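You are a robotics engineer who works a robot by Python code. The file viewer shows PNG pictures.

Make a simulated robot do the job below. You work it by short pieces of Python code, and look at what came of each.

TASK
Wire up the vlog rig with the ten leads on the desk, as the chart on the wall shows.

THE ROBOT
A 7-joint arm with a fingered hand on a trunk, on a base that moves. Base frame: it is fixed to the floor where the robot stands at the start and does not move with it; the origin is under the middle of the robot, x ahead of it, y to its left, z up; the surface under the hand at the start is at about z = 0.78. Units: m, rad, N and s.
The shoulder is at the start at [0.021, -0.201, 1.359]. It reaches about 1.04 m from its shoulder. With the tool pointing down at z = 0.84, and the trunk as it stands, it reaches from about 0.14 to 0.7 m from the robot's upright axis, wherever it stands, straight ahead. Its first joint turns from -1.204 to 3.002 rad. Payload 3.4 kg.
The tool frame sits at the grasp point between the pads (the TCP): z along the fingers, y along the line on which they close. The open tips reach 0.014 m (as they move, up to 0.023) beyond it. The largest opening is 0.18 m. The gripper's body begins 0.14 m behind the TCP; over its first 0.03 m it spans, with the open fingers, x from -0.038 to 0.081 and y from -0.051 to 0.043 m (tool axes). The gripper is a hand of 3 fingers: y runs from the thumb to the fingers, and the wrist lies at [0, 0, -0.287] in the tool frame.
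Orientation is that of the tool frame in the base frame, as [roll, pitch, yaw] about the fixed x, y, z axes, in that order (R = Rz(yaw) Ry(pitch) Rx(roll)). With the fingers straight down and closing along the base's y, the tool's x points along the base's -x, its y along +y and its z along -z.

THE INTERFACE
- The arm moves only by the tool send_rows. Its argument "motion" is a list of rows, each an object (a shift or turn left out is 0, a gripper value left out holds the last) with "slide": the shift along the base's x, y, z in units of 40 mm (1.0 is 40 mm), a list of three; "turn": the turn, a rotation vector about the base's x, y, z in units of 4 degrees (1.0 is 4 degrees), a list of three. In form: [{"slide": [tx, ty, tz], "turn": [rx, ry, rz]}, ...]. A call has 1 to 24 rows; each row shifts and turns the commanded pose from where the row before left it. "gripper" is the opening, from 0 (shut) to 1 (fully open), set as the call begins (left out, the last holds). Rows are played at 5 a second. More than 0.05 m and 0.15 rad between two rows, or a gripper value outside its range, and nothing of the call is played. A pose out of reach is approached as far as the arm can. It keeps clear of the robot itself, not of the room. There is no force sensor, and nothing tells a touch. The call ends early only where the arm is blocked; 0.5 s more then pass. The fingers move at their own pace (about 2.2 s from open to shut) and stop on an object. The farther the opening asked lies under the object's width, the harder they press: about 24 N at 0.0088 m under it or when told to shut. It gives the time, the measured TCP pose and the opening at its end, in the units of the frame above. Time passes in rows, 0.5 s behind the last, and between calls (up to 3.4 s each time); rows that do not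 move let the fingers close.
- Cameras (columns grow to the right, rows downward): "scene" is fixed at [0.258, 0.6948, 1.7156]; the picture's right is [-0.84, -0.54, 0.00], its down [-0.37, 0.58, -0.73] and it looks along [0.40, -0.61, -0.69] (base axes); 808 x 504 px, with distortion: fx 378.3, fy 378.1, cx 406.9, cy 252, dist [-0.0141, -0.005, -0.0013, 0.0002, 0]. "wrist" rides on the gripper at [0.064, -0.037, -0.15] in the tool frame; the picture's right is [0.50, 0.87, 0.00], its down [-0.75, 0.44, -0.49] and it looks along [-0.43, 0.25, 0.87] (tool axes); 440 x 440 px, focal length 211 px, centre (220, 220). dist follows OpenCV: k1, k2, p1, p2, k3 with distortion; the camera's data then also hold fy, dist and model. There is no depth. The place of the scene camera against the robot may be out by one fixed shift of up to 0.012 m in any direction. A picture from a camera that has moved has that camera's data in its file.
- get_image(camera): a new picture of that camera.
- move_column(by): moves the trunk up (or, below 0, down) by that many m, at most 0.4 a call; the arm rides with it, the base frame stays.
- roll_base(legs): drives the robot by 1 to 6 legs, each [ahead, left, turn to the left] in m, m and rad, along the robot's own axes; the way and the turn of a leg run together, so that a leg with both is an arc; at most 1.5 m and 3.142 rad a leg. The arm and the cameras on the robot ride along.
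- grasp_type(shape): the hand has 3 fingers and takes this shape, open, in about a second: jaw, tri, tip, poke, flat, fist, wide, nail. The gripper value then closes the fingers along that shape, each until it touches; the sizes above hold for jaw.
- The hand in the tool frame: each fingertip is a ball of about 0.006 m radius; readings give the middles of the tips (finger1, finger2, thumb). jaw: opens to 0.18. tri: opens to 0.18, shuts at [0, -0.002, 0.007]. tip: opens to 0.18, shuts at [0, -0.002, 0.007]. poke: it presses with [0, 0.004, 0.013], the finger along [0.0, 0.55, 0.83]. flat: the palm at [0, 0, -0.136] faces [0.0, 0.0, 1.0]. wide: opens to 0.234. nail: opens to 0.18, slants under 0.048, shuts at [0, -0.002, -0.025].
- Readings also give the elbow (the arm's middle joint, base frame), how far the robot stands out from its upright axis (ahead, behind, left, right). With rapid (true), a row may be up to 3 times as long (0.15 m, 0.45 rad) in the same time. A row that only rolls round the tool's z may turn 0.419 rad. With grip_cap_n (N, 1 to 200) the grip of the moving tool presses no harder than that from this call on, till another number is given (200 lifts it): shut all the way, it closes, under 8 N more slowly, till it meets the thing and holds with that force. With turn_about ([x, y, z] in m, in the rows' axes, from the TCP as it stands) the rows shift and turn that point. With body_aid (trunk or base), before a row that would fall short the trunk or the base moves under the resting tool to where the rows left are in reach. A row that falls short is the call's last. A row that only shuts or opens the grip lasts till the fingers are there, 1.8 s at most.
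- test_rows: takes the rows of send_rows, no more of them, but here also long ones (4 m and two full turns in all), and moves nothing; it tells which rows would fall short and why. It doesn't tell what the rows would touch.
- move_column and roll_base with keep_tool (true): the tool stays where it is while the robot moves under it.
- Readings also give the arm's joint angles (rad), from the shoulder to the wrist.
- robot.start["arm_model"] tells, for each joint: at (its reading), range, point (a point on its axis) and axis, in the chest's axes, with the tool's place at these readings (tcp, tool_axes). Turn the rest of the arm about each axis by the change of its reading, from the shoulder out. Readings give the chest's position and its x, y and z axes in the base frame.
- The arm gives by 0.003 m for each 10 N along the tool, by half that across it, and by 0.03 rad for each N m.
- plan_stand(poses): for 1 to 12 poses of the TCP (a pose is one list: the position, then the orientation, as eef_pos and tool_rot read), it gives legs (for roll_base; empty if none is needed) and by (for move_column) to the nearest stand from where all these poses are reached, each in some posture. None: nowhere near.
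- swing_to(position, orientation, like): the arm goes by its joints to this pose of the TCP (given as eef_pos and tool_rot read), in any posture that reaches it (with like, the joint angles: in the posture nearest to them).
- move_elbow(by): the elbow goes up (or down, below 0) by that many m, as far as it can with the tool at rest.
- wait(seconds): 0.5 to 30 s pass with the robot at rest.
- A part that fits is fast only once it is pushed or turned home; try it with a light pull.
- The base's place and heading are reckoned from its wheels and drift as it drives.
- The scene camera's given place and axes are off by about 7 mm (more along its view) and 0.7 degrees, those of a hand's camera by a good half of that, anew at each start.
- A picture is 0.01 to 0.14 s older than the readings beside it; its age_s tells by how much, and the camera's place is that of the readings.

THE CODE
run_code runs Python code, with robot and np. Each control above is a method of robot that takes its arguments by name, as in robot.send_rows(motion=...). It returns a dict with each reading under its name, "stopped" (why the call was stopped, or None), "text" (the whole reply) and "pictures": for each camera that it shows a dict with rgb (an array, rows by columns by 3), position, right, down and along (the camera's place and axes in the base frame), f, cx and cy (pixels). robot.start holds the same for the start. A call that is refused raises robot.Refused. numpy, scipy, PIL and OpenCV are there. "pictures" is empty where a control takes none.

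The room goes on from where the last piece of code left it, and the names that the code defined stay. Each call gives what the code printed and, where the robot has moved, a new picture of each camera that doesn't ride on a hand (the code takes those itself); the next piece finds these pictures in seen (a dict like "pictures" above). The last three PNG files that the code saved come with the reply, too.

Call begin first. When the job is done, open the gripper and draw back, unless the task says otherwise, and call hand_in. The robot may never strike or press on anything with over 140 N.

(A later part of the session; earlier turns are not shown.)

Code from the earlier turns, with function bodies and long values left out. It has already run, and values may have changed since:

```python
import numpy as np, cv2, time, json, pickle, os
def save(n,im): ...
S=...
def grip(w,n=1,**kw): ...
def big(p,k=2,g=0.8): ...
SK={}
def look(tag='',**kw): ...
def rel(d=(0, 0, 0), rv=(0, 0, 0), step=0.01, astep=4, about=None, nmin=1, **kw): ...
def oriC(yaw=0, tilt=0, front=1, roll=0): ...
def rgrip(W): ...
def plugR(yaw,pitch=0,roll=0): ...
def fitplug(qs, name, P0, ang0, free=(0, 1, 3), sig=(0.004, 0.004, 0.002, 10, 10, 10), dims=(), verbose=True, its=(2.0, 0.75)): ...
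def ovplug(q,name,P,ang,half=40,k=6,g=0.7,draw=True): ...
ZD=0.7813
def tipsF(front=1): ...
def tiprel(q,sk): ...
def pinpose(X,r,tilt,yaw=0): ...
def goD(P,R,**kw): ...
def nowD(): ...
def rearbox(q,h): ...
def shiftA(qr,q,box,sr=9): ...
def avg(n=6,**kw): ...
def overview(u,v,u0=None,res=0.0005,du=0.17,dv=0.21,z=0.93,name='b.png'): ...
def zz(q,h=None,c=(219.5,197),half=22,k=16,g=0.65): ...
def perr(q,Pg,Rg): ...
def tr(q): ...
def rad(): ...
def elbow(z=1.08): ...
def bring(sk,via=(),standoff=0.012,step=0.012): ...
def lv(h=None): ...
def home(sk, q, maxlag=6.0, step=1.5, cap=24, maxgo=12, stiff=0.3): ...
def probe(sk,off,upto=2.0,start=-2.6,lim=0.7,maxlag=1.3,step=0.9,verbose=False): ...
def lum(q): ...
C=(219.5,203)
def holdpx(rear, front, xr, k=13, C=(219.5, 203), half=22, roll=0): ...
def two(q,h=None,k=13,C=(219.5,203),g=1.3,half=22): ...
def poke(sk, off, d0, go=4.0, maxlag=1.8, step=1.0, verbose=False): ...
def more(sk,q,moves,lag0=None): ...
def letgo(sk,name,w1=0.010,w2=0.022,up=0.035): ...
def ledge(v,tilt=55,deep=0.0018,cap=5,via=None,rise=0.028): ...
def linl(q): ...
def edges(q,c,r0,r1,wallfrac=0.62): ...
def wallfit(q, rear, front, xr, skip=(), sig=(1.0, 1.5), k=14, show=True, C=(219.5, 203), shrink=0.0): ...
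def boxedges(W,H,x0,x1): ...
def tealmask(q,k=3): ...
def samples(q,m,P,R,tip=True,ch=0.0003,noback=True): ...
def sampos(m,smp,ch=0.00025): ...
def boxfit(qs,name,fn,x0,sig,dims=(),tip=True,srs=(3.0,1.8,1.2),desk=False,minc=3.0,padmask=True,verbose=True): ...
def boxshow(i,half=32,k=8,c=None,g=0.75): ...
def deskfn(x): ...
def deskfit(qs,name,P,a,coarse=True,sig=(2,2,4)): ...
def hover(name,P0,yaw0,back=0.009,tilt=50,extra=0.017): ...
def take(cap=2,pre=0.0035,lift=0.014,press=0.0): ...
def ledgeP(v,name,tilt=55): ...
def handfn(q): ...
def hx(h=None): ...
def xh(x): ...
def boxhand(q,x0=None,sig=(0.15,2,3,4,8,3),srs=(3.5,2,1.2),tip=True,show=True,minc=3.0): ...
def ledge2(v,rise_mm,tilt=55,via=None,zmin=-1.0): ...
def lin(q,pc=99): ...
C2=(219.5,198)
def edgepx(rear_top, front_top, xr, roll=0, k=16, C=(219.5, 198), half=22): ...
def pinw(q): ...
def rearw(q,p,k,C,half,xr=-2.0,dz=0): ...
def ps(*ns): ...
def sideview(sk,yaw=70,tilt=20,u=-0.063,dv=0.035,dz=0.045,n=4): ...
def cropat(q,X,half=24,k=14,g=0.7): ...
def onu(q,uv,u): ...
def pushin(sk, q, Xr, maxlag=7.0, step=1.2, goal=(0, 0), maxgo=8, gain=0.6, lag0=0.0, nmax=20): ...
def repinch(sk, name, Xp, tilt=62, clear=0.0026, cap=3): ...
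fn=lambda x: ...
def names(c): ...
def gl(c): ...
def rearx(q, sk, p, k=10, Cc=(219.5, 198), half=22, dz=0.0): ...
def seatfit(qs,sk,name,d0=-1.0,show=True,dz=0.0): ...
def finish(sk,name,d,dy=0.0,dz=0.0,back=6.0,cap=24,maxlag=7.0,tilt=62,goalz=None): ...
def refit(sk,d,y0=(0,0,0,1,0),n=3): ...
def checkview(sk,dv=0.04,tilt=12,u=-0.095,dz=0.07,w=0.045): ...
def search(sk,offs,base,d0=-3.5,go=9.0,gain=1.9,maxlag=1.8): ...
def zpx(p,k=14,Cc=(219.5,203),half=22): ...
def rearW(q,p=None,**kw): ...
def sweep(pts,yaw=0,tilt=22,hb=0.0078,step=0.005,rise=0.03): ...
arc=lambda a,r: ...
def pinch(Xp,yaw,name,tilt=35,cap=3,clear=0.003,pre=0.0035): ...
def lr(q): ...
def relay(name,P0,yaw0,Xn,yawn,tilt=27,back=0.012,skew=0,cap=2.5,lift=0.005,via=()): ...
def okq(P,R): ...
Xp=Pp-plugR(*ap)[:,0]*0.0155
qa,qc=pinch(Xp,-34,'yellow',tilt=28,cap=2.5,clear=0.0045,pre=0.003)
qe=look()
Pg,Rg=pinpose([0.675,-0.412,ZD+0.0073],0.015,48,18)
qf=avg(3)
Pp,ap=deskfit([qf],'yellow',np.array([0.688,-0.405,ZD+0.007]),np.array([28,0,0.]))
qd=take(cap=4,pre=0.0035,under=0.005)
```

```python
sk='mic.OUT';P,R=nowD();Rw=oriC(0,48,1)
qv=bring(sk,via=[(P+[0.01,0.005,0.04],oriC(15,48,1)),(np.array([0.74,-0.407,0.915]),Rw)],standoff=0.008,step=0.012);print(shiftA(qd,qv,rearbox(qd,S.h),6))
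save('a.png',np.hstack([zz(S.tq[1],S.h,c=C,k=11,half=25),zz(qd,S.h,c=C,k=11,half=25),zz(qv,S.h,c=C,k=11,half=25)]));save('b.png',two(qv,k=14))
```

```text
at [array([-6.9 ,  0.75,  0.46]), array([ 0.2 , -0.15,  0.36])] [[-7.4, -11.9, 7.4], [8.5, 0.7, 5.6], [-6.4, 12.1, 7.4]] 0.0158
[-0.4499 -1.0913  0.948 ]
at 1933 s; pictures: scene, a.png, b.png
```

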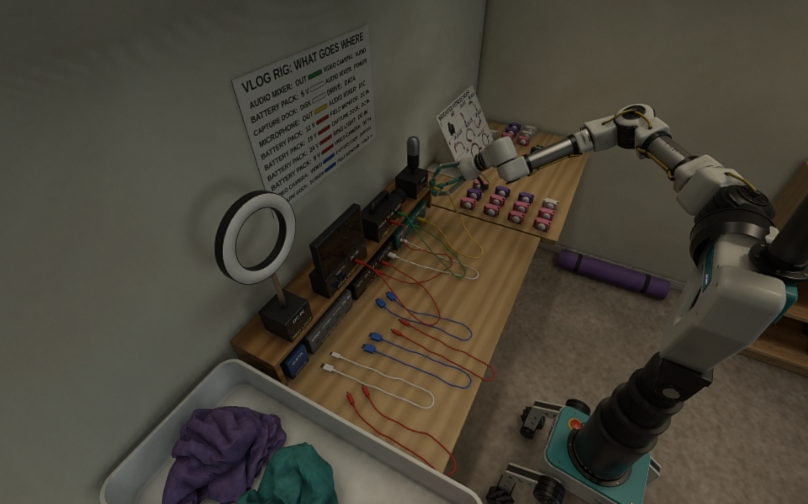

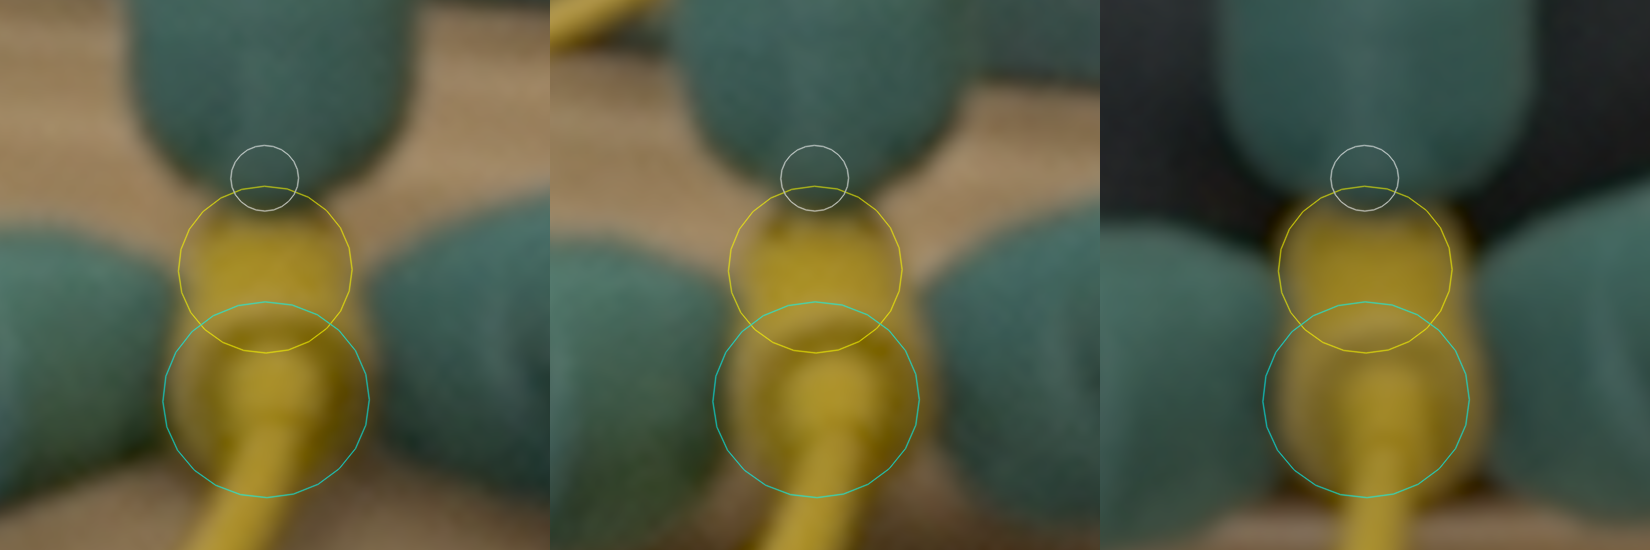

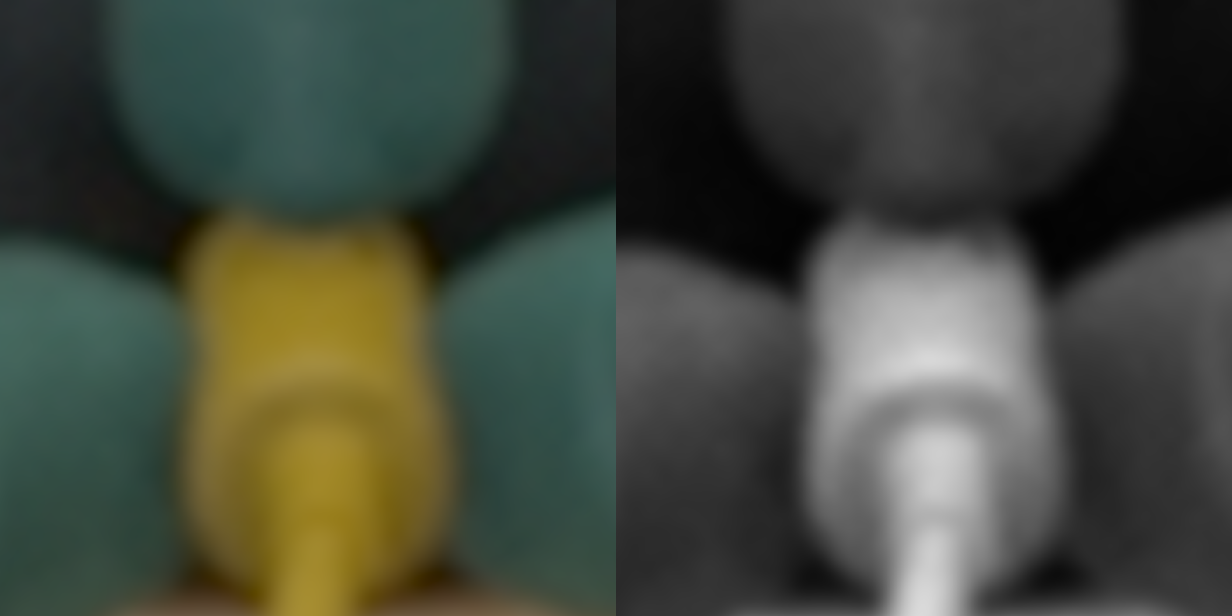

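```python
holdpx((319,481),(307,292),-13.8,k=14)
S.lag=0;q,d=poke(sk,(0.2,-0.3),-3.5,go=13.0,maxlag=1.8)
save('a.png',np.hstack([zz(S.pq[0],S.h,c=C,k=11,half=25),zz(q,S.h,c=C,k=11,half=25)]));print(tipsF())
```

```text
tip [46.14  0.26 -7.46] rear [-13.8   -0.52 -10.12] ang [ 0.75  2.54 -0.  ]
 poke (0.2, -0.3) -> [ 9.33 -0.01 -0.05] lag 0.80 -2.9/0.1(0.6,0.0) -1.2/-0.7(0.6,-0.0) -0.9/0.1(0.6,-0.1) 0.4/-0.3(0.5,-0.5) 0.6/0.5(0.6,-0.4) 2.0/0.1(0.7,-0.4) 3.0/0.1(0.5,-0.6) 4.5/-0.3(0.5,-0.5) 4.5/0.6(0.6,-0.3) 6.1/-0.0(0.6,-0.5) 6.6/0.5(0.6,-0.4) 7.2/0.9(0.5,-1.1) 8.0/1.1(0.6,-1.1) 9.3/0.8(1.1,-2.3)
[[-6.7, -12.0, 7.1], [7.1, 0.4, 5.3], [-6.0, 11.8, 6.2]]
at 1942 s; pictures: scene, a.png
```

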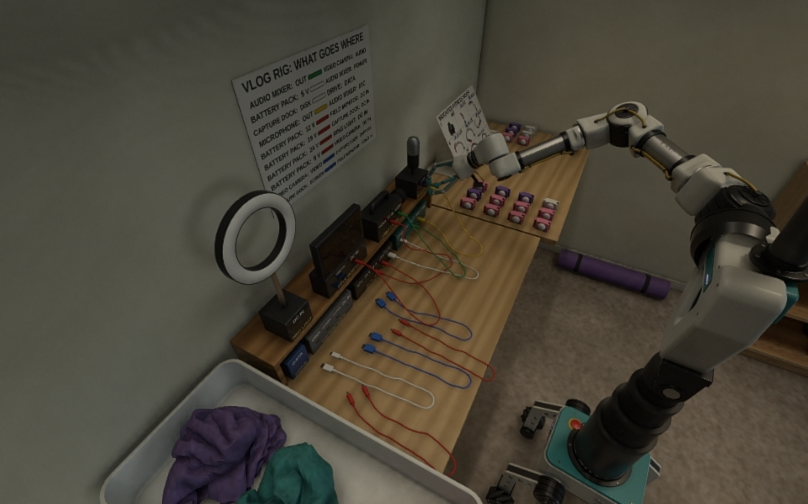

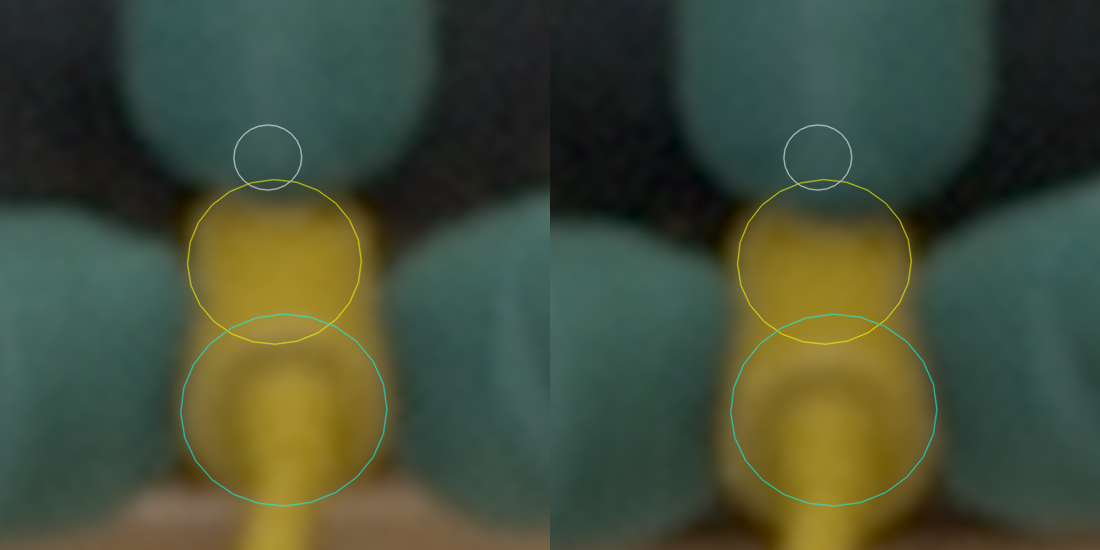

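```python
lag0=S.lag;wg=2*rgrip(0.014)-0.012
grip(wg-0.007,n=2,grip_cap_n=10);ref=look();box=rearbox(ref,S.h);T,a=tiprel(ref,sk);cmd=T[0]+lag0;print(T,shiftA(q,ref,box,5),tipsF())
for k in range(4):
    rel(np.r_[1.3,0,0]/1000);cmd+=1.3;q=look();T,a=tiprel(q,sk);sh=shiftA(ref,q,box,6);print(T.round(2),'lag %.2f'%(cmd-T[0]),sh.round(2),tipsF())
    if cmd-T[0]>3.2 or not np.linalg.norm(sh[:2])<2.5: break
S.lag=cmd-T[0]
rel([-(S.lag-0.8)/1000,0,-0.001]);grip(0.014+0.009,n=3,grip_cap_n=5);qa=avg(3)
rel([-0.006,0,0.016],step=0.006);qb=avg(3)
Pp,ap=fitplug([qa,qb],'yellow',SK[sk]+[-0.0195,0,-0.001],np.array([0,2,0.]),free=(0,1,2,3,4),sig=(0.004,0.001,0.001,4,4,4));print((Pp-SK[sk])*1000,ap)
save('a.png',np.hstack([ovplug(qa,'yellow',Pp,ap,30,10)[::-1,::-1],ovplug(qb,'yellow',Pp,ap,30,10)[::-1,::-1]]))
```

```text
[9.9401 0.4082 1.5069] [-0.3955 -3.4746  0.9524] [[-4.8, -10.1, 6.6], [4.4, 0.8, 3.5], [-5.4, 9.7, 5.9]]
[10.18  0.55  1.21] lag 1.86 [-0.15 -0.12  1.  ] [[-4.6, -9.6, 7.0], [4.4, 0.8, 3.5], [-5.4, 10.0, 6.7]]
[10.64  0.84  0.98] lag 2.70 [-0.25 -0.59  0.99] [[-5.5, -10.1, 7.2], [4.7, 1.0, 2.8], [-5.4, 10.0, 6.7]]
[12.13  0.87  1.34] lag 2.51 [-0.66 -2.66  0.98] [[-6.3, -9.3, 6.0], [2.7, 1.3, 2.7], [-5.4, 9.1, 5.7]]
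fit yellow [ 830.1  -407.03  929.93   -1.08    6.15    0.  ]  rms 0.197
[-16.1536   0.2269  -1.5305] [-1.0843  6.1452  0.    ]
at 1949 s; pictures: scene, a.png
```

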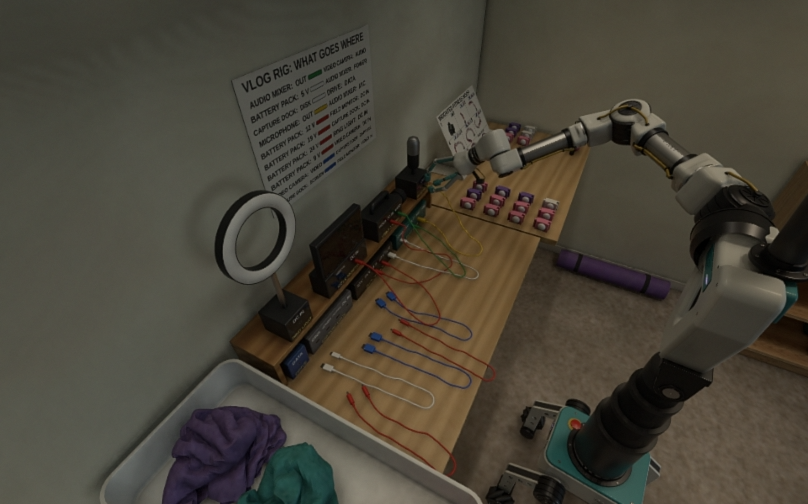

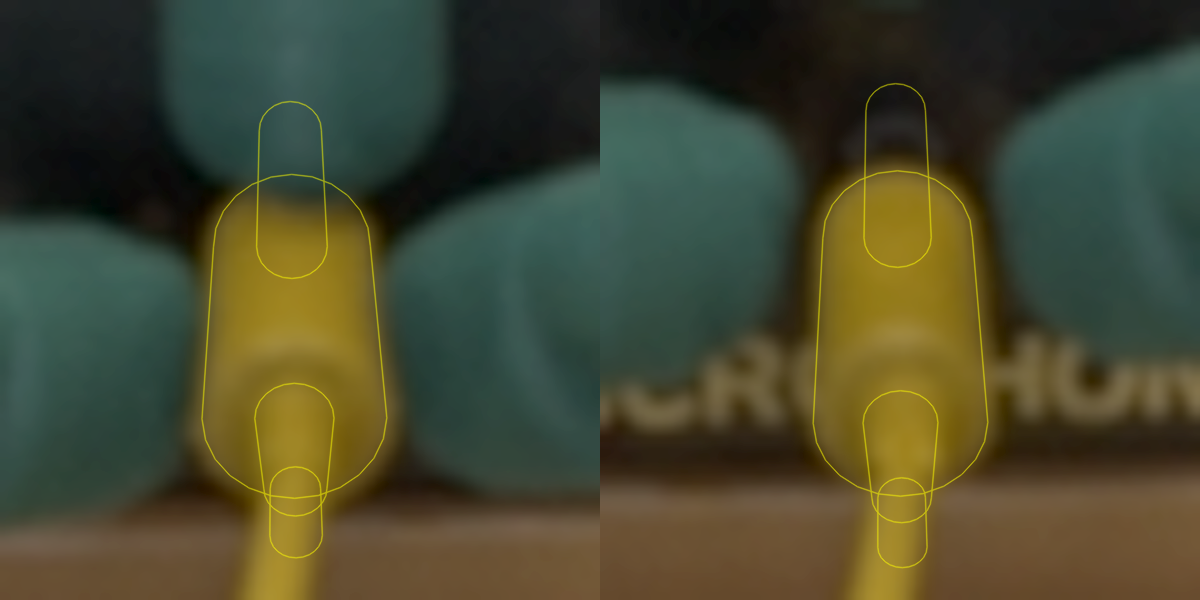

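```python
rel([-0.01,0,0.02],step=0.01)
qs1=sideview(sk,50,28,u=-0.08,dv=0.03,dz=0.05)
Pp,ap=fitplug([qb,qs1],'yellow',SK[sk]+[-0.0195,0,-0.001],np.array([0,2,0.]),free=(0,1,2,3,4),sig=(0.004,0.001,0.001,4,4,4));print((Pp-SK[sk])*1000,ap)
save('b.png',np.hstack([ovplug(qb,'yellow',Pp,ap,40,7)[::-1,::-1],ovplug(qs1,'yellow',Pp,ap,56,5)[::-1,::-1]]))
rel([-0.02,-0.02,0],step=0.012)
Xp=Pp-plugR(*ap)[:,0]*(0.0305-0.007)+[0,0,-0.004];print((Xp-SK[sk])*1000)
q=repinch(sk,'yellow',Xp,clear=0.003);qo=look()
grip(0,n=7,grip_cap_n=3);q1=look();print(perr(q1,*S.Pg)[0],tipsF())
save('a.png',np.hstack([zz(x,None,c=C,k=14) for x in (qo,q1)]))
```

```text
fit yellow [ 825.93 -407.02  931.53   -1.04    2.55    0.  ]  rms 0.189
[-20.32     0.2363   0.0719] [-1.0379  2.5509  0.    ]
[-43.7929   0.6615  -4.974 ]
  at (array([0.12, 0.09, 0.09]), array([0.08, 0.14, 0.08])) [[-10.0, -16.1, 6.6], [18.8, 0.7, 7.0], [-10.0, 16.6, 7.1]]
[ 0.71 -0.43 -0.42] [[-7.0, -11.8, 6.6], [10.6, 0.1, 6.9], [-5.6, 9.8, 6.6]]
at 1965 s; pictures: scene, b.png, a.png
```

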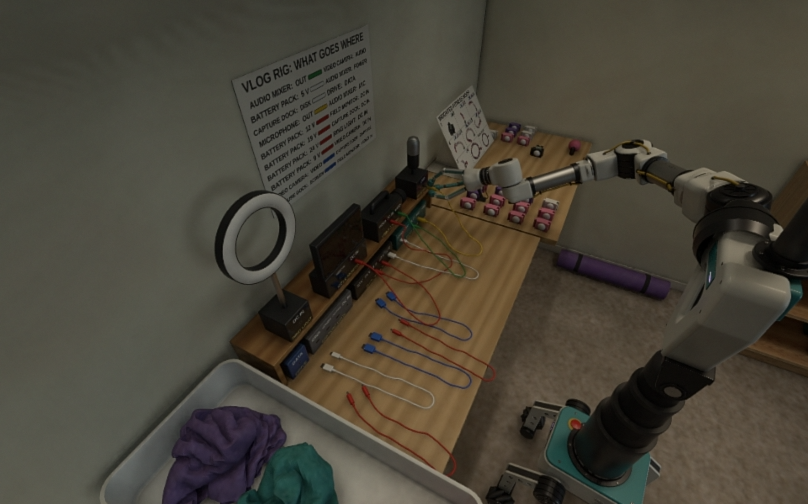

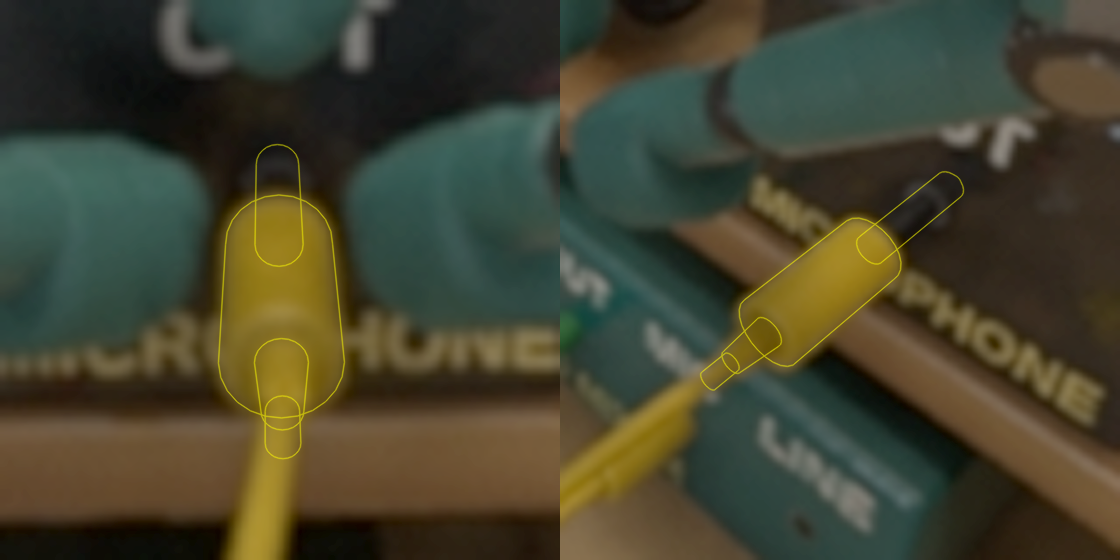

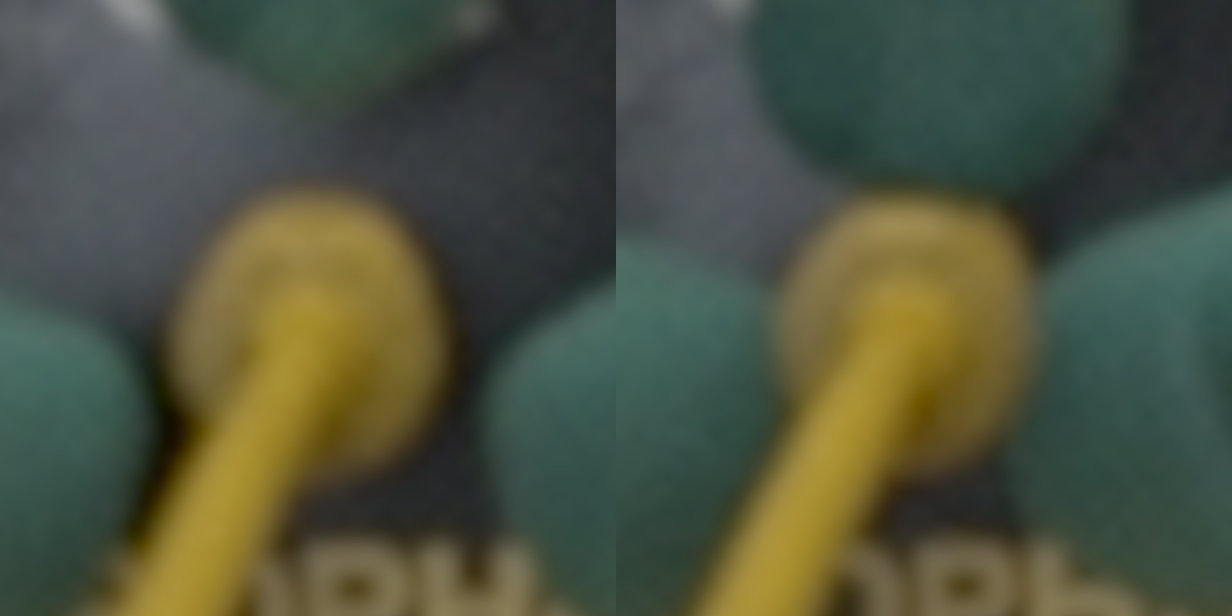

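```python
ur=SK[sk][0]-0.0508
print('free',(onu(qo,zpx((308,348)),ur)-SK[sk])*1000)
grip(0,n=3,grip_cap_n=16);q2=avg(3);print(tipsF())
uv=zpx((291,338));s=shiftA(q1,q2,(int(uv[0])-9,int(uv[1])-3,int(uv[0])+10,int(uv[1])+11),5);Xr=onu(q2,uv+s[:2],ur);print(s,(Xr-SK[sk])*1000)
q=pushin(sk,q2,Xr,maxlag=6.0,goal=(0.2,0.0),maxgo=25,step=1.5)
print(tipsF());tr(q);save('a.png',np.hstack([zz(x,None,c=C,k=14) for x in (q2,q)]))
```

```text
free [-50.8      0.6754  -1.4324]
[[-5.4, -12.3, 7.2], [9.3, -0.4, 6.4], [-5.4, 7.8, 6.0]]
[1.3279 0.3384 0.9583] [-50.8      2.1655  -0.5012]
   rear [-50.59   1.37  -0.54] lag 1.29 adv 0.21 [-0.14 -0.11  0.99] 0.0128 9
   rear [-49.59   0.56  -0.03] lag 1.79 adv 1.00 [-0.24 -0.33  0.99] 0.0128 9
   rear [-48.69   0.5    0.35] lag 2.39 adv 0.91 [-0.15 -0.65  0.99] 0.0126 9
   rear [-47.09   0.25  -0.04] lag 2.29 adv 1.59 [-0.32 -0.85  0.97] 0.0124 10
   rear [-45.68   0.61   0.13] lag 2.38 adv 1.41 [-0.2  -0.81  0.98] 0.0124 10
   rear [-44.08   0.36   0.13] lag 2.28 adv 1.60 [-0.21 -0.76  0.98] 0.0124 10
   rear [-42.7    0.15   0.61] lag 2.40 adv 1.38 [-0.32 -0.69  0.98] 0.0124 10
   rear [-41.31   0.25   0.53] lag 2.51 adv 1.39 [-0.31 -0.75  0.98] 0.0124 10
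   rear [-40.69   0.07  -0.14] lag 3.39 adv 0.62 [-0.48 -1.07  0.97] 0.0125 10
   rear [-40.32  -0.01  -0.28] lag 4.52 adv 0.37 [-0.52 -1.19  0.97] 0.0125 10
   rear [-39.08  -0.25  -0.7 ] lag 4.78 adv 1.24 [-0.5  -1.22  0.97] 0.0125 9
   rear [-35.84  -0.06   0.41] lag 3.04 adv 3.24 [-0.6  -0.77  0.98] 0.0127 9
   SNAP
   rear [-35.3   -0.24   0.67] lag 4.00 adv 0.53 [-0.64 -0.65  0.97] 0.0129 8
[[-6.2, -11.5, 6.7], [8.2, -0.4, 6.3], [-4.6, 8.3, 6.8]]
  c [-24.1  -1.6   3.7] [ 0.3 -0.  -0. ] [[-6.2, -11.5, 6.7], [8.2, -0.4, 6.3], [-4.6, 8.3, 6.8]] 0.0129 8
at 1973 s; pictures: scene, a.png
```

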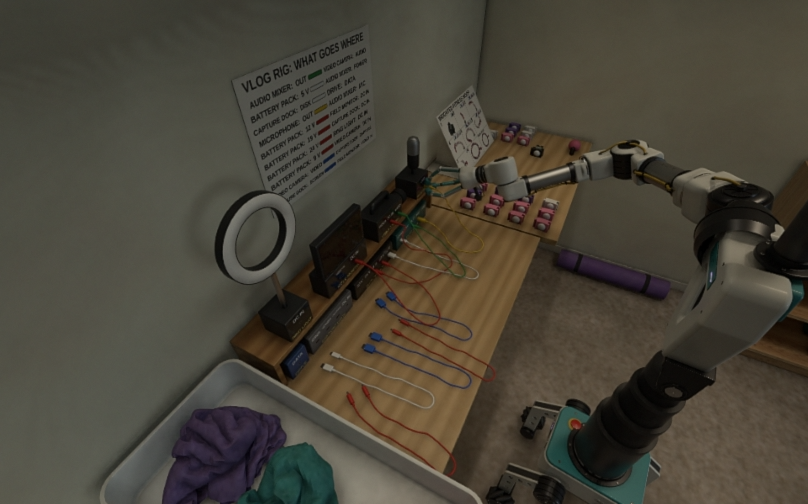

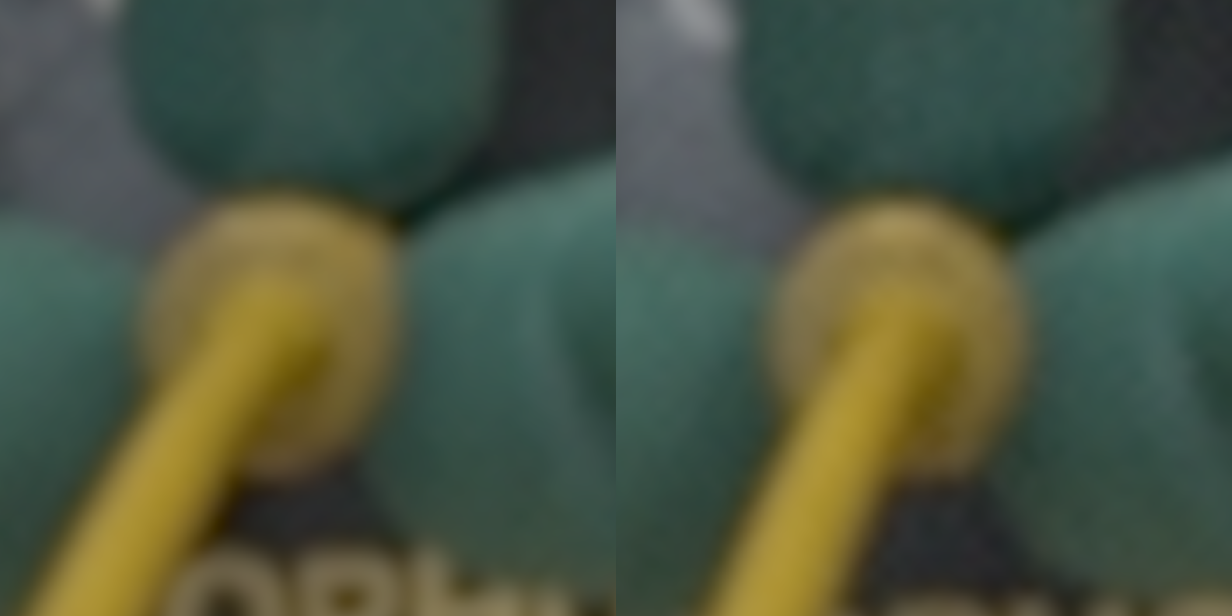

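```python
q=pushin(sk,q,S.Xr,maxlag=6.0,goal=(0.2,0.1),maxgo=10,step=1.3,lag0=S.lag)
if S.lag<5.5: q=pushin(sk,q,S.Xr,maxlag=5.6,goal=(0.2,0.1),maxgo=6,step=1.2,lag0=S.lag)
print(tipsF());tr(q)
```

```text
rear [-33.86  -0.06   0.33] lag 3.86 adv 1.45 [0.04 0.12 1.  ] 0.0129 8
   rear [-32.48  -0.03   0.61] lag 3.78 adv 1.38 [0.08 0.03 1.  ] 0.0129 9
   rear [-31.81  -0.27   0.37] lag 4.41 adv 0.67 [0.05 0.07 1.  ] 0.0129 8
   rear [-30.1    0.01   0.65] lag 4.00 adv 1.70 [0.04 0.02 1.  ] 0.0128 6
   rear [-29.35   0.09   0.29] lag 4.55 adv 0.75 [0.08 0.01 1.  ] 0.013 6
   rear [-29.22   0.02   0.53] lag 5.72 adv 0.13 [0.06 0.04 1.  ] 0.0128 7
   rear [-28.99   0.03   0.53] lag 6.79 adv 0.23 [ 0.   -0.01  1.  ] 0.0128 7
[[-6.2, -11.5, 6.7], [7.9, 0.3, 5.3], [-4.6, 8.3, 6.8]]
  c [-17.8  -1.4   3.6] [ 0.2  0.1 -0. ] [[-6.2, -11.5, 6.7], [7.9, 0.3, 5.3], [-4.6, 8.3, 6.8]] 0.0128 7
at 1977 s; pictures: scene
```

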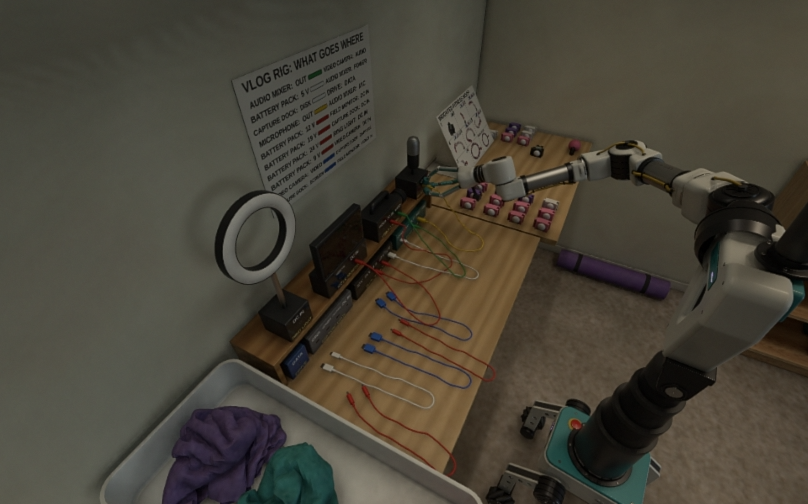

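```python
letgo(sk,'yellow',w1=0.007,w2=0.014,up=0.025)
qs1=sideview(sk,50,28,u=-0.075,dv=0.03,dz=0.05)
save('a.png',np.hstack([cv2.resize(np.ascontiguousarray(big(qs1,2)[::-1,::-1]),(672,672)),ovplug(qs1,'yellow',SK[sk],np.zeros(3),42,8)[::-1,::-1]]))
goD(np.array([0.68,-0.35,1.0]),oriC(0,20,1));goD(np.array([0.62,0.0,1.0]),oriC(0,12,1))
overview(0.62,0.04,z=0.96)
save('c.png',np.ascontiguousarray(big(S.q,2)[::-1,::-1]))
```

```text
at 1996 s; pictures: scene, a.png, b.png, c.png
```

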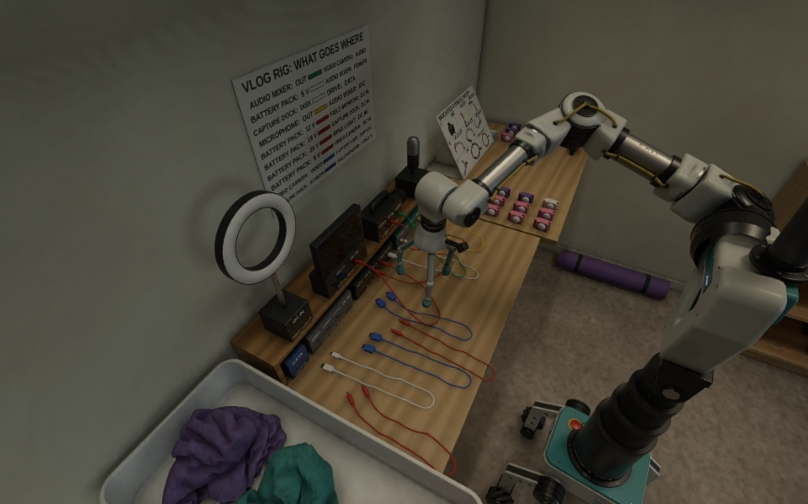

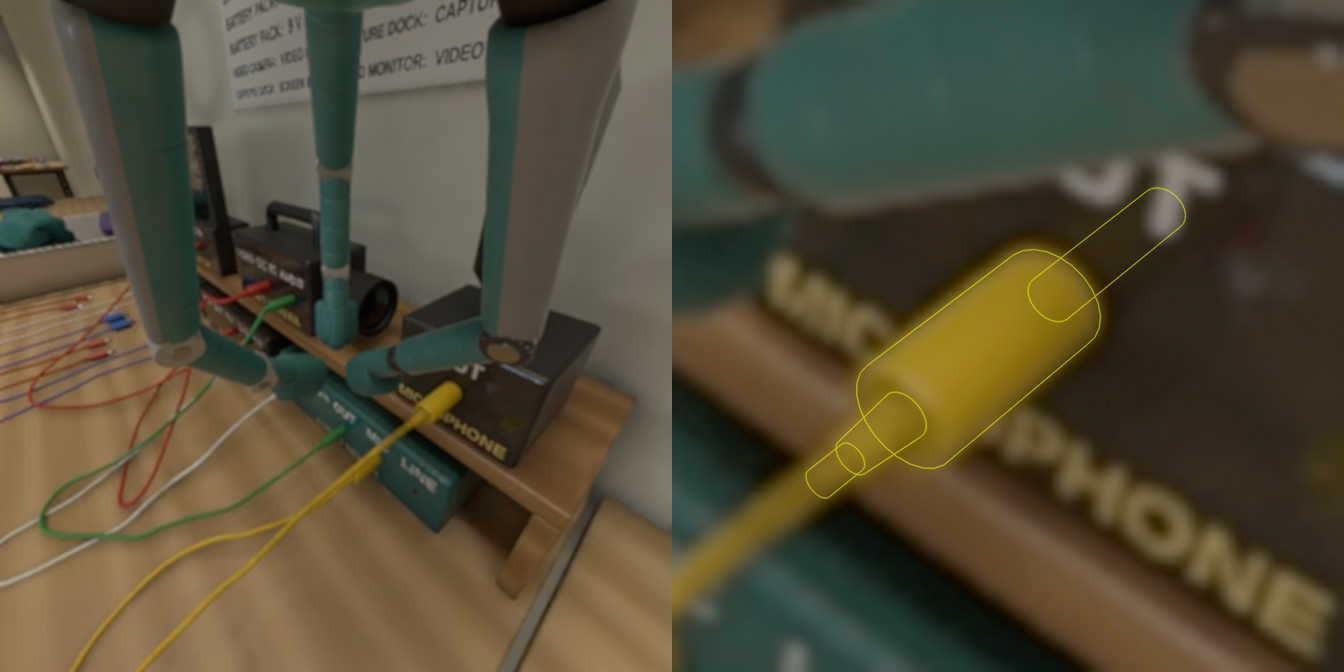

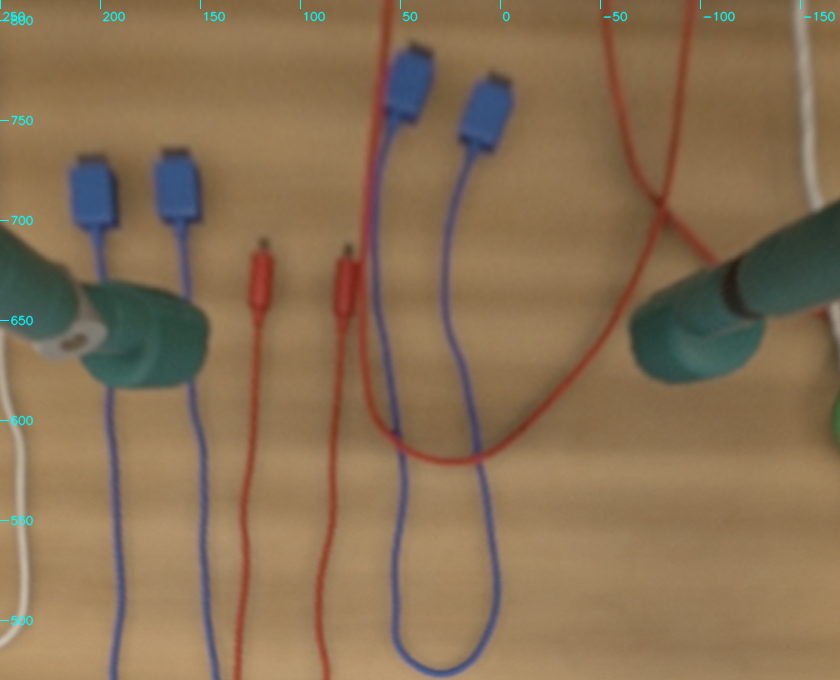

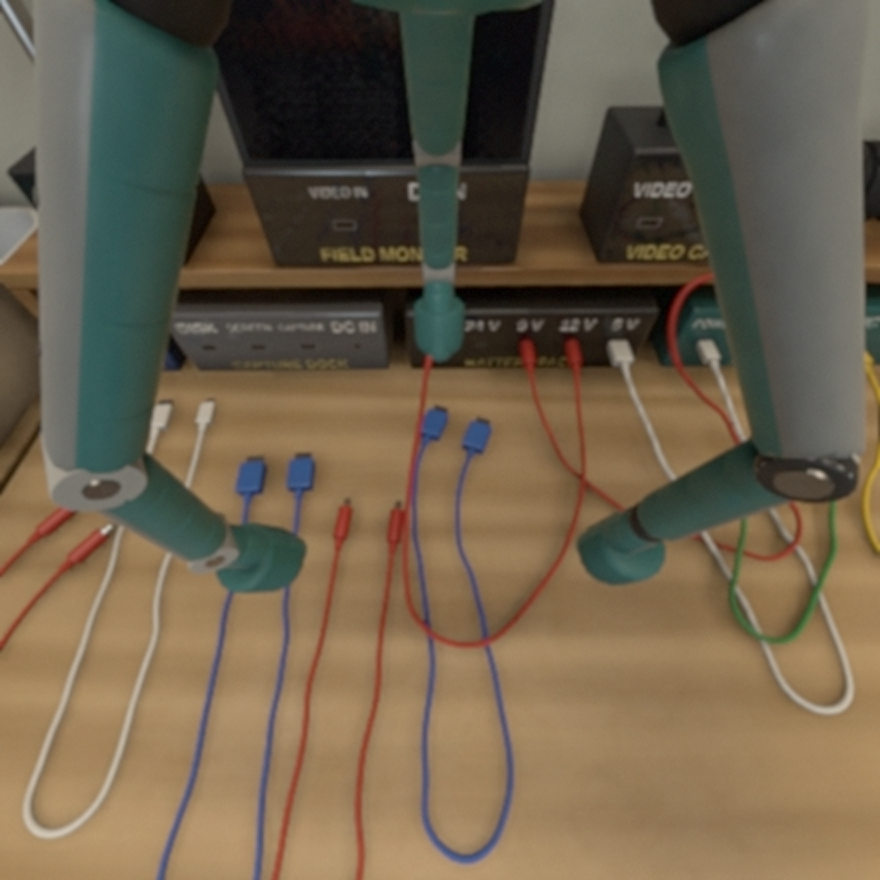

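```python
goD(np.array([0.64,0.14,0.93]),oriC(0,20,1));elbow()
q1,q2=hover('red',(0.681,0.119),-2,back=0.009,tilt=47,extra=0.014)
```

```text
plug [681.8 118.4 786.8] [-4.3  0.   0. ]
at 2003 s; pictures: scene, a.png
```

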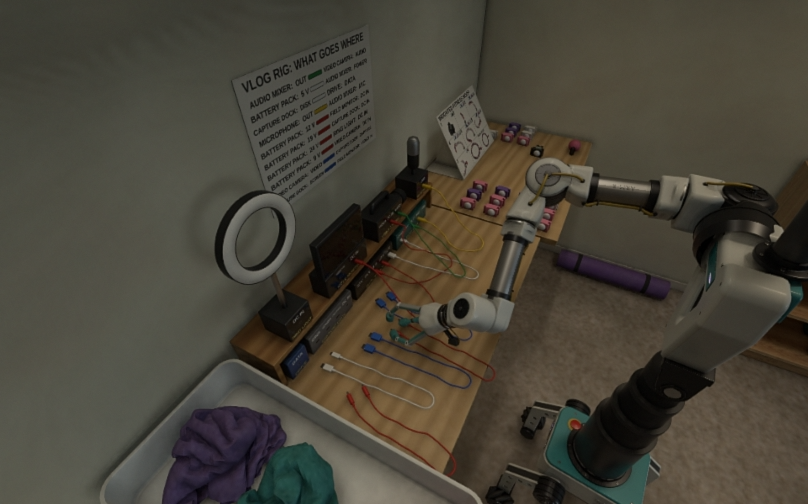

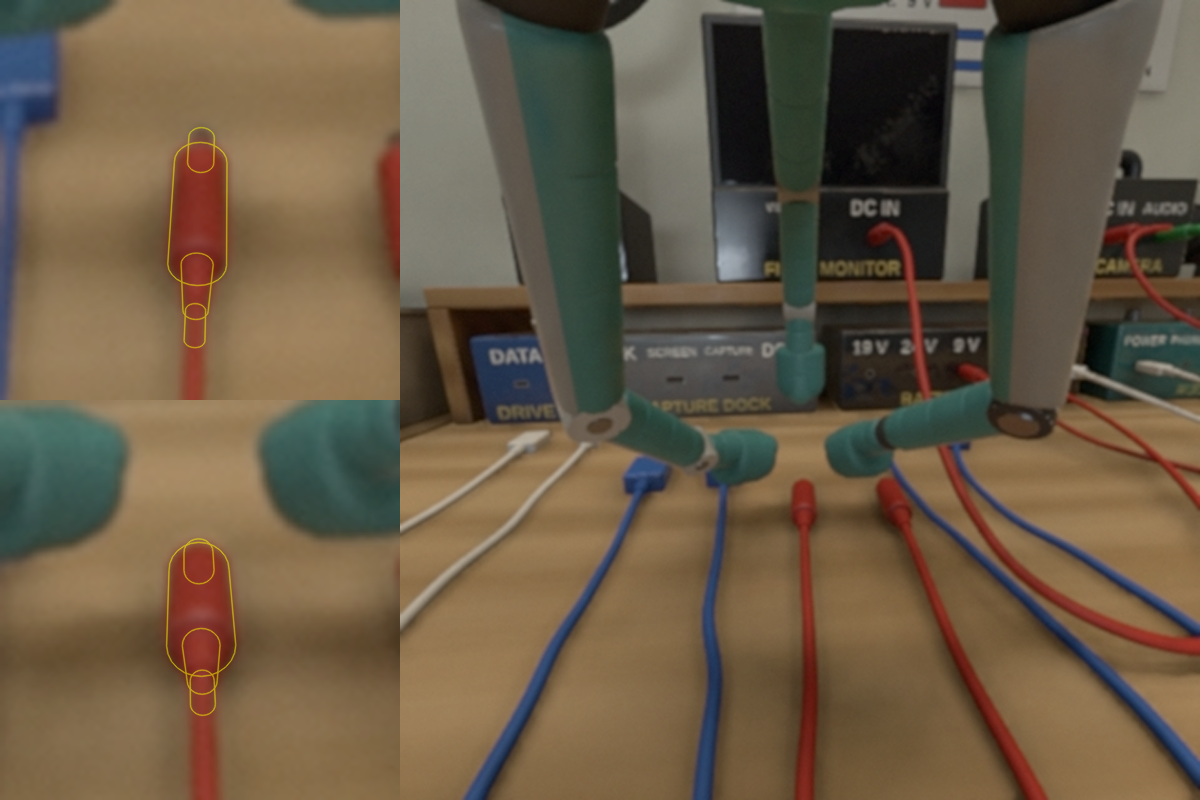

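```python
qd=take(cap=2,pre=0.004)
Pl,Rl,r=ledgeP(0.203,'red',55);print(okq(Pl,Rl),okq(Pl+[0,0,0.03],oriC(0,62,1)))
for s_ in ('dock.SCREEN','dock.DISK','drive.DATA','ring.DC'): print(s_,[okq(SK[s_]+[-0.016,0,0.006],oriC(0,t_,1)) for t_ in (45,55,62)])
```

```text
shut [ 0.1 -0.8 -1.1] 0.0107 [[-5.0, -11.1, 7.0], [8.5, 0.1, 5.8], [-5.3, 9.5, 7.7]]
 lifted [ 0.4 -0.8 10.6] 0.0102 [[-5.0, -11.1, 7.0], [8.5, 0.1, 5.8], [-5.3, 9.5, 7.7]]
 on desk tip [ 25.75   0.34 -10.4 ] rear [ -9.24   0.76 -10.33] ang [-0.67 -0.12  0.07] [-0.7 -0.2  0. ]
 shift [-0.15 -0.1   0.96]
True True
dock.SCREEN [False, False, False]
dock.DISK [False, False, False]
drive.DATA [False, False, False]
ring.DC [False, False, False]
at 2010 s; pictures: scene, b.png
```

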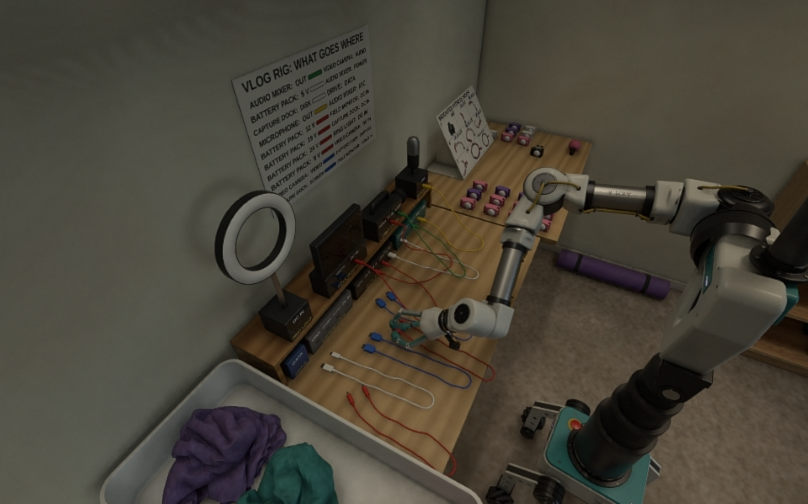

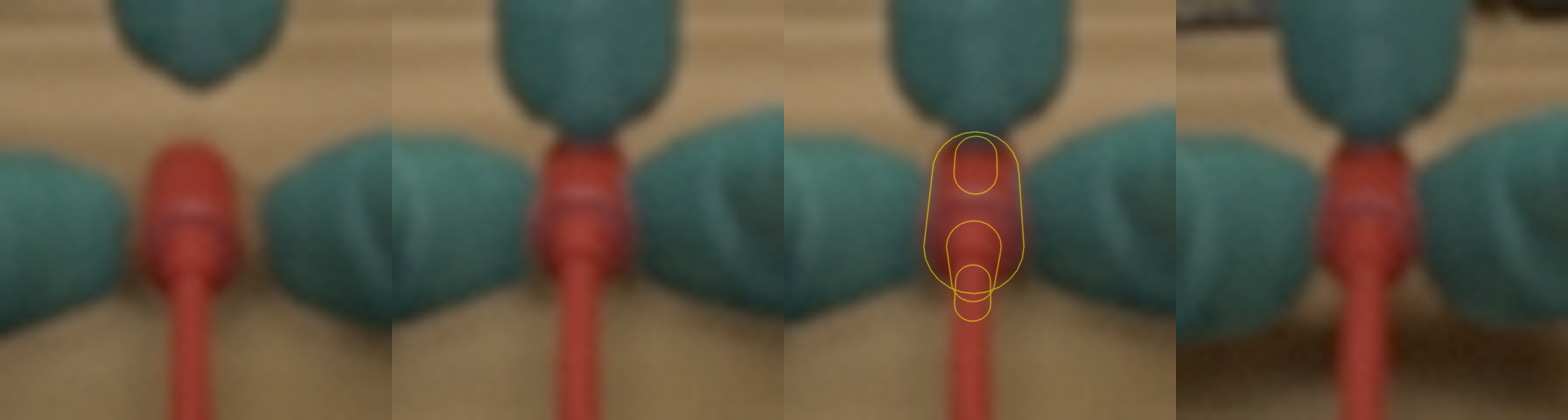

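```python
print([okq(Pl+[d_,0,0],Rl) for d_ in (0.01,0.02,0.04)],[okq(SK['dock.DC']+[-0.016+d_,0,0.004],oriC(0,58,1)) for d_ in (0,0.01,0.02,0.04)])
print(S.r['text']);ps('raw','D2B','toolD','toolof');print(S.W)
```

```text
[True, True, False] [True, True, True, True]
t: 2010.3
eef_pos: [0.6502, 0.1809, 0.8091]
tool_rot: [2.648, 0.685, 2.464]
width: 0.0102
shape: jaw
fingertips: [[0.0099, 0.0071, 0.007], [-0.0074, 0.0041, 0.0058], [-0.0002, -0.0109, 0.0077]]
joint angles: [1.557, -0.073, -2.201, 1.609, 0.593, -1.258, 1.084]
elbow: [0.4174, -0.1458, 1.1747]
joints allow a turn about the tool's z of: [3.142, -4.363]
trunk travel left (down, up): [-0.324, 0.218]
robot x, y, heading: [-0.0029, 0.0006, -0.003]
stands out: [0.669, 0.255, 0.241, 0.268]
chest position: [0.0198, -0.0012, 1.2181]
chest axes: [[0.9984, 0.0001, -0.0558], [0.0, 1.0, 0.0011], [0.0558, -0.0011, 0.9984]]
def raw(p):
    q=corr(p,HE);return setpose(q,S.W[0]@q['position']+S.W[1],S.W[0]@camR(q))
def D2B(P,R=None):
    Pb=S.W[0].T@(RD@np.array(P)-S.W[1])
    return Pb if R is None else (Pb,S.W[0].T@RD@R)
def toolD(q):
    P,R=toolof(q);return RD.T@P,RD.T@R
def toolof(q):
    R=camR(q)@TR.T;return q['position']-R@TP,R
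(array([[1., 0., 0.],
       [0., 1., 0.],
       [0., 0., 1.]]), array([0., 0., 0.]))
at 2010 s; pictures: scene
```

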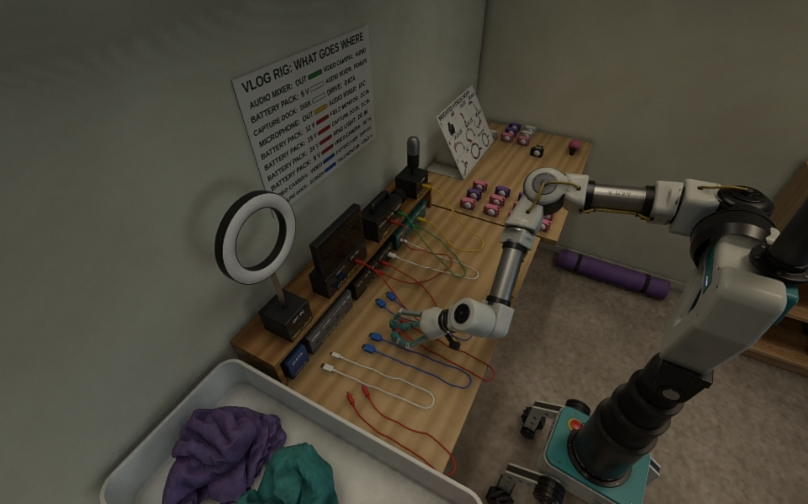

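```python
P,R=nowD()
qv=ledge(0.203,deep=0.0018,via=[(P+[0.01,0.005,0.035],oriC(-2,48,1)),(np.array([0.73,0.18,0.89]),oriC(0,52,1))])
```

```text
L [ 0.15 -0.35  9.37] [[-5.2, -11.1, 8.1], [8.5, 0.1, 5.8], [-5.5, 9.7, 8.3]] 0.0086 23
  L [-1.31 -0.31  1.83] [[-4.1, -10.5, 8.0], [9.6, -0.1, 5.6], [-5.5, 9.7, 8.3]] 0.0092 21
  L [-0.92 -0.23 -1.55] [[-6.3, -12.7, 7.6], [12.9, -0.9, 5.8], [-7.9, 12.9, 7.8]] 0.0156 18
  L [-0.64 -0.3  -1.49] [[-4.9, -9.3, 8.0], [12.0, -0.2, 6.5], [-4.2, 8.9, 6.6]] 0.0104 21
   [[-3.1, -8.8, 6.8], [11.7, -0.8, 6.5], [-4.2, 8.9, 6.6]] 0.0106
at 2022 s; pictures: scene, a.png, b.png
```

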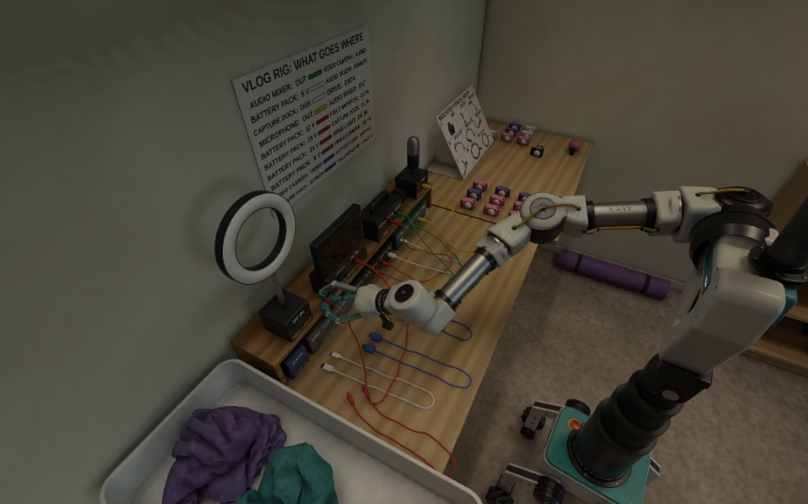

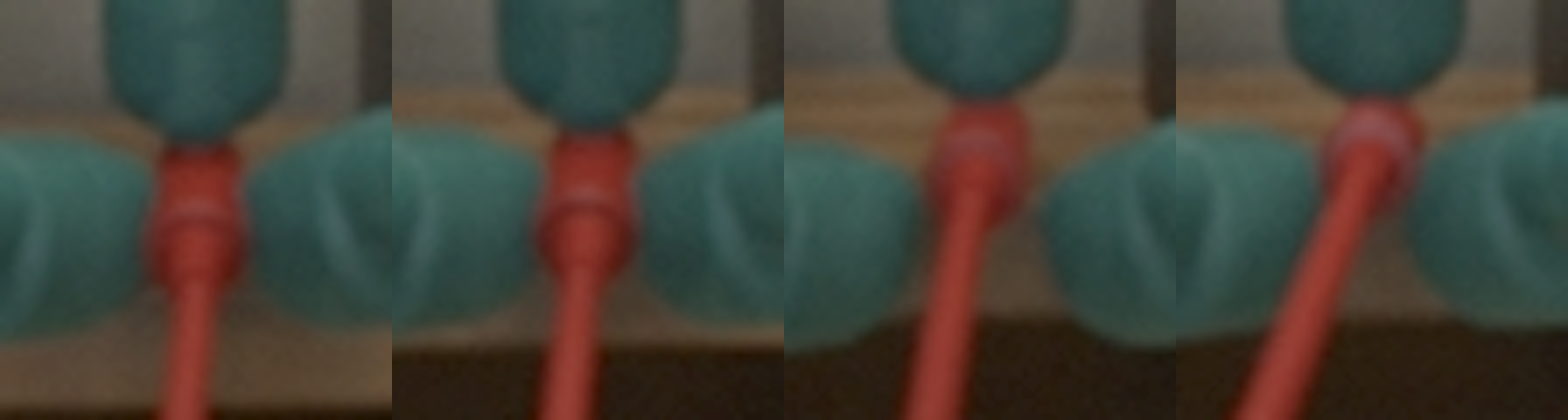

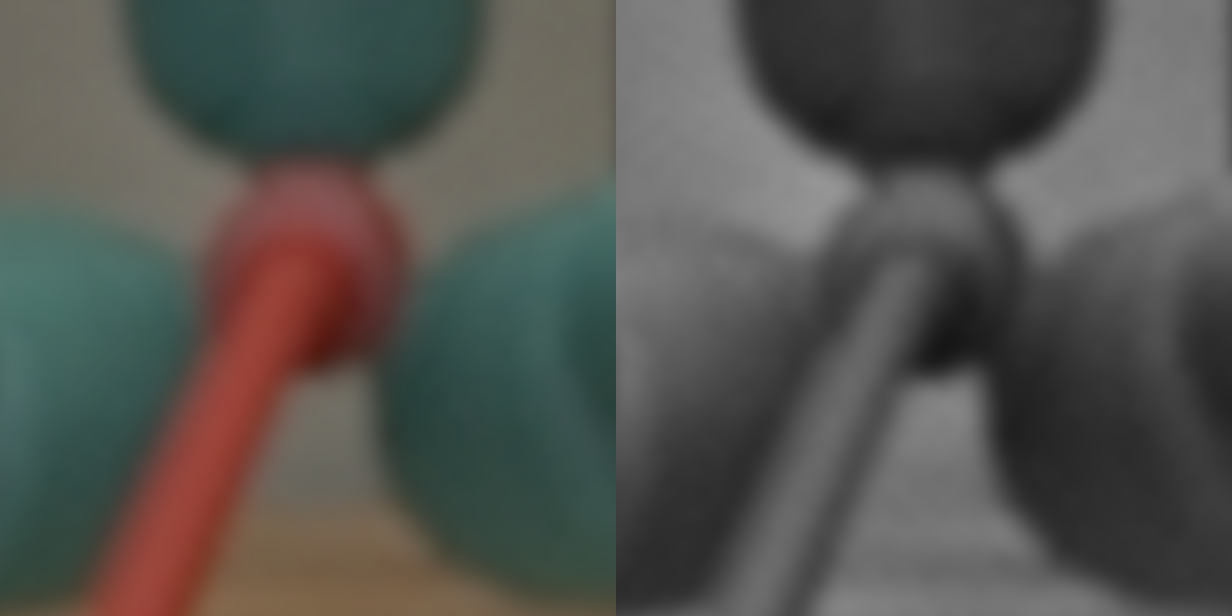

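```python
wallfit(qv,(305,277),(315,247),-6.0,skip=((190,262),))
```

```text
wallfit rear [306. 285.] front [327. 257.] n 15 in 15 sd [0.34 0.09 0.11 0.27]
   tip [28.93 -1.98 -2.1 ] rear [-6.    0.03 -2.92] ang [-3.29  1.34 -0.  ]
at 2022 s; pictures: b.png
```

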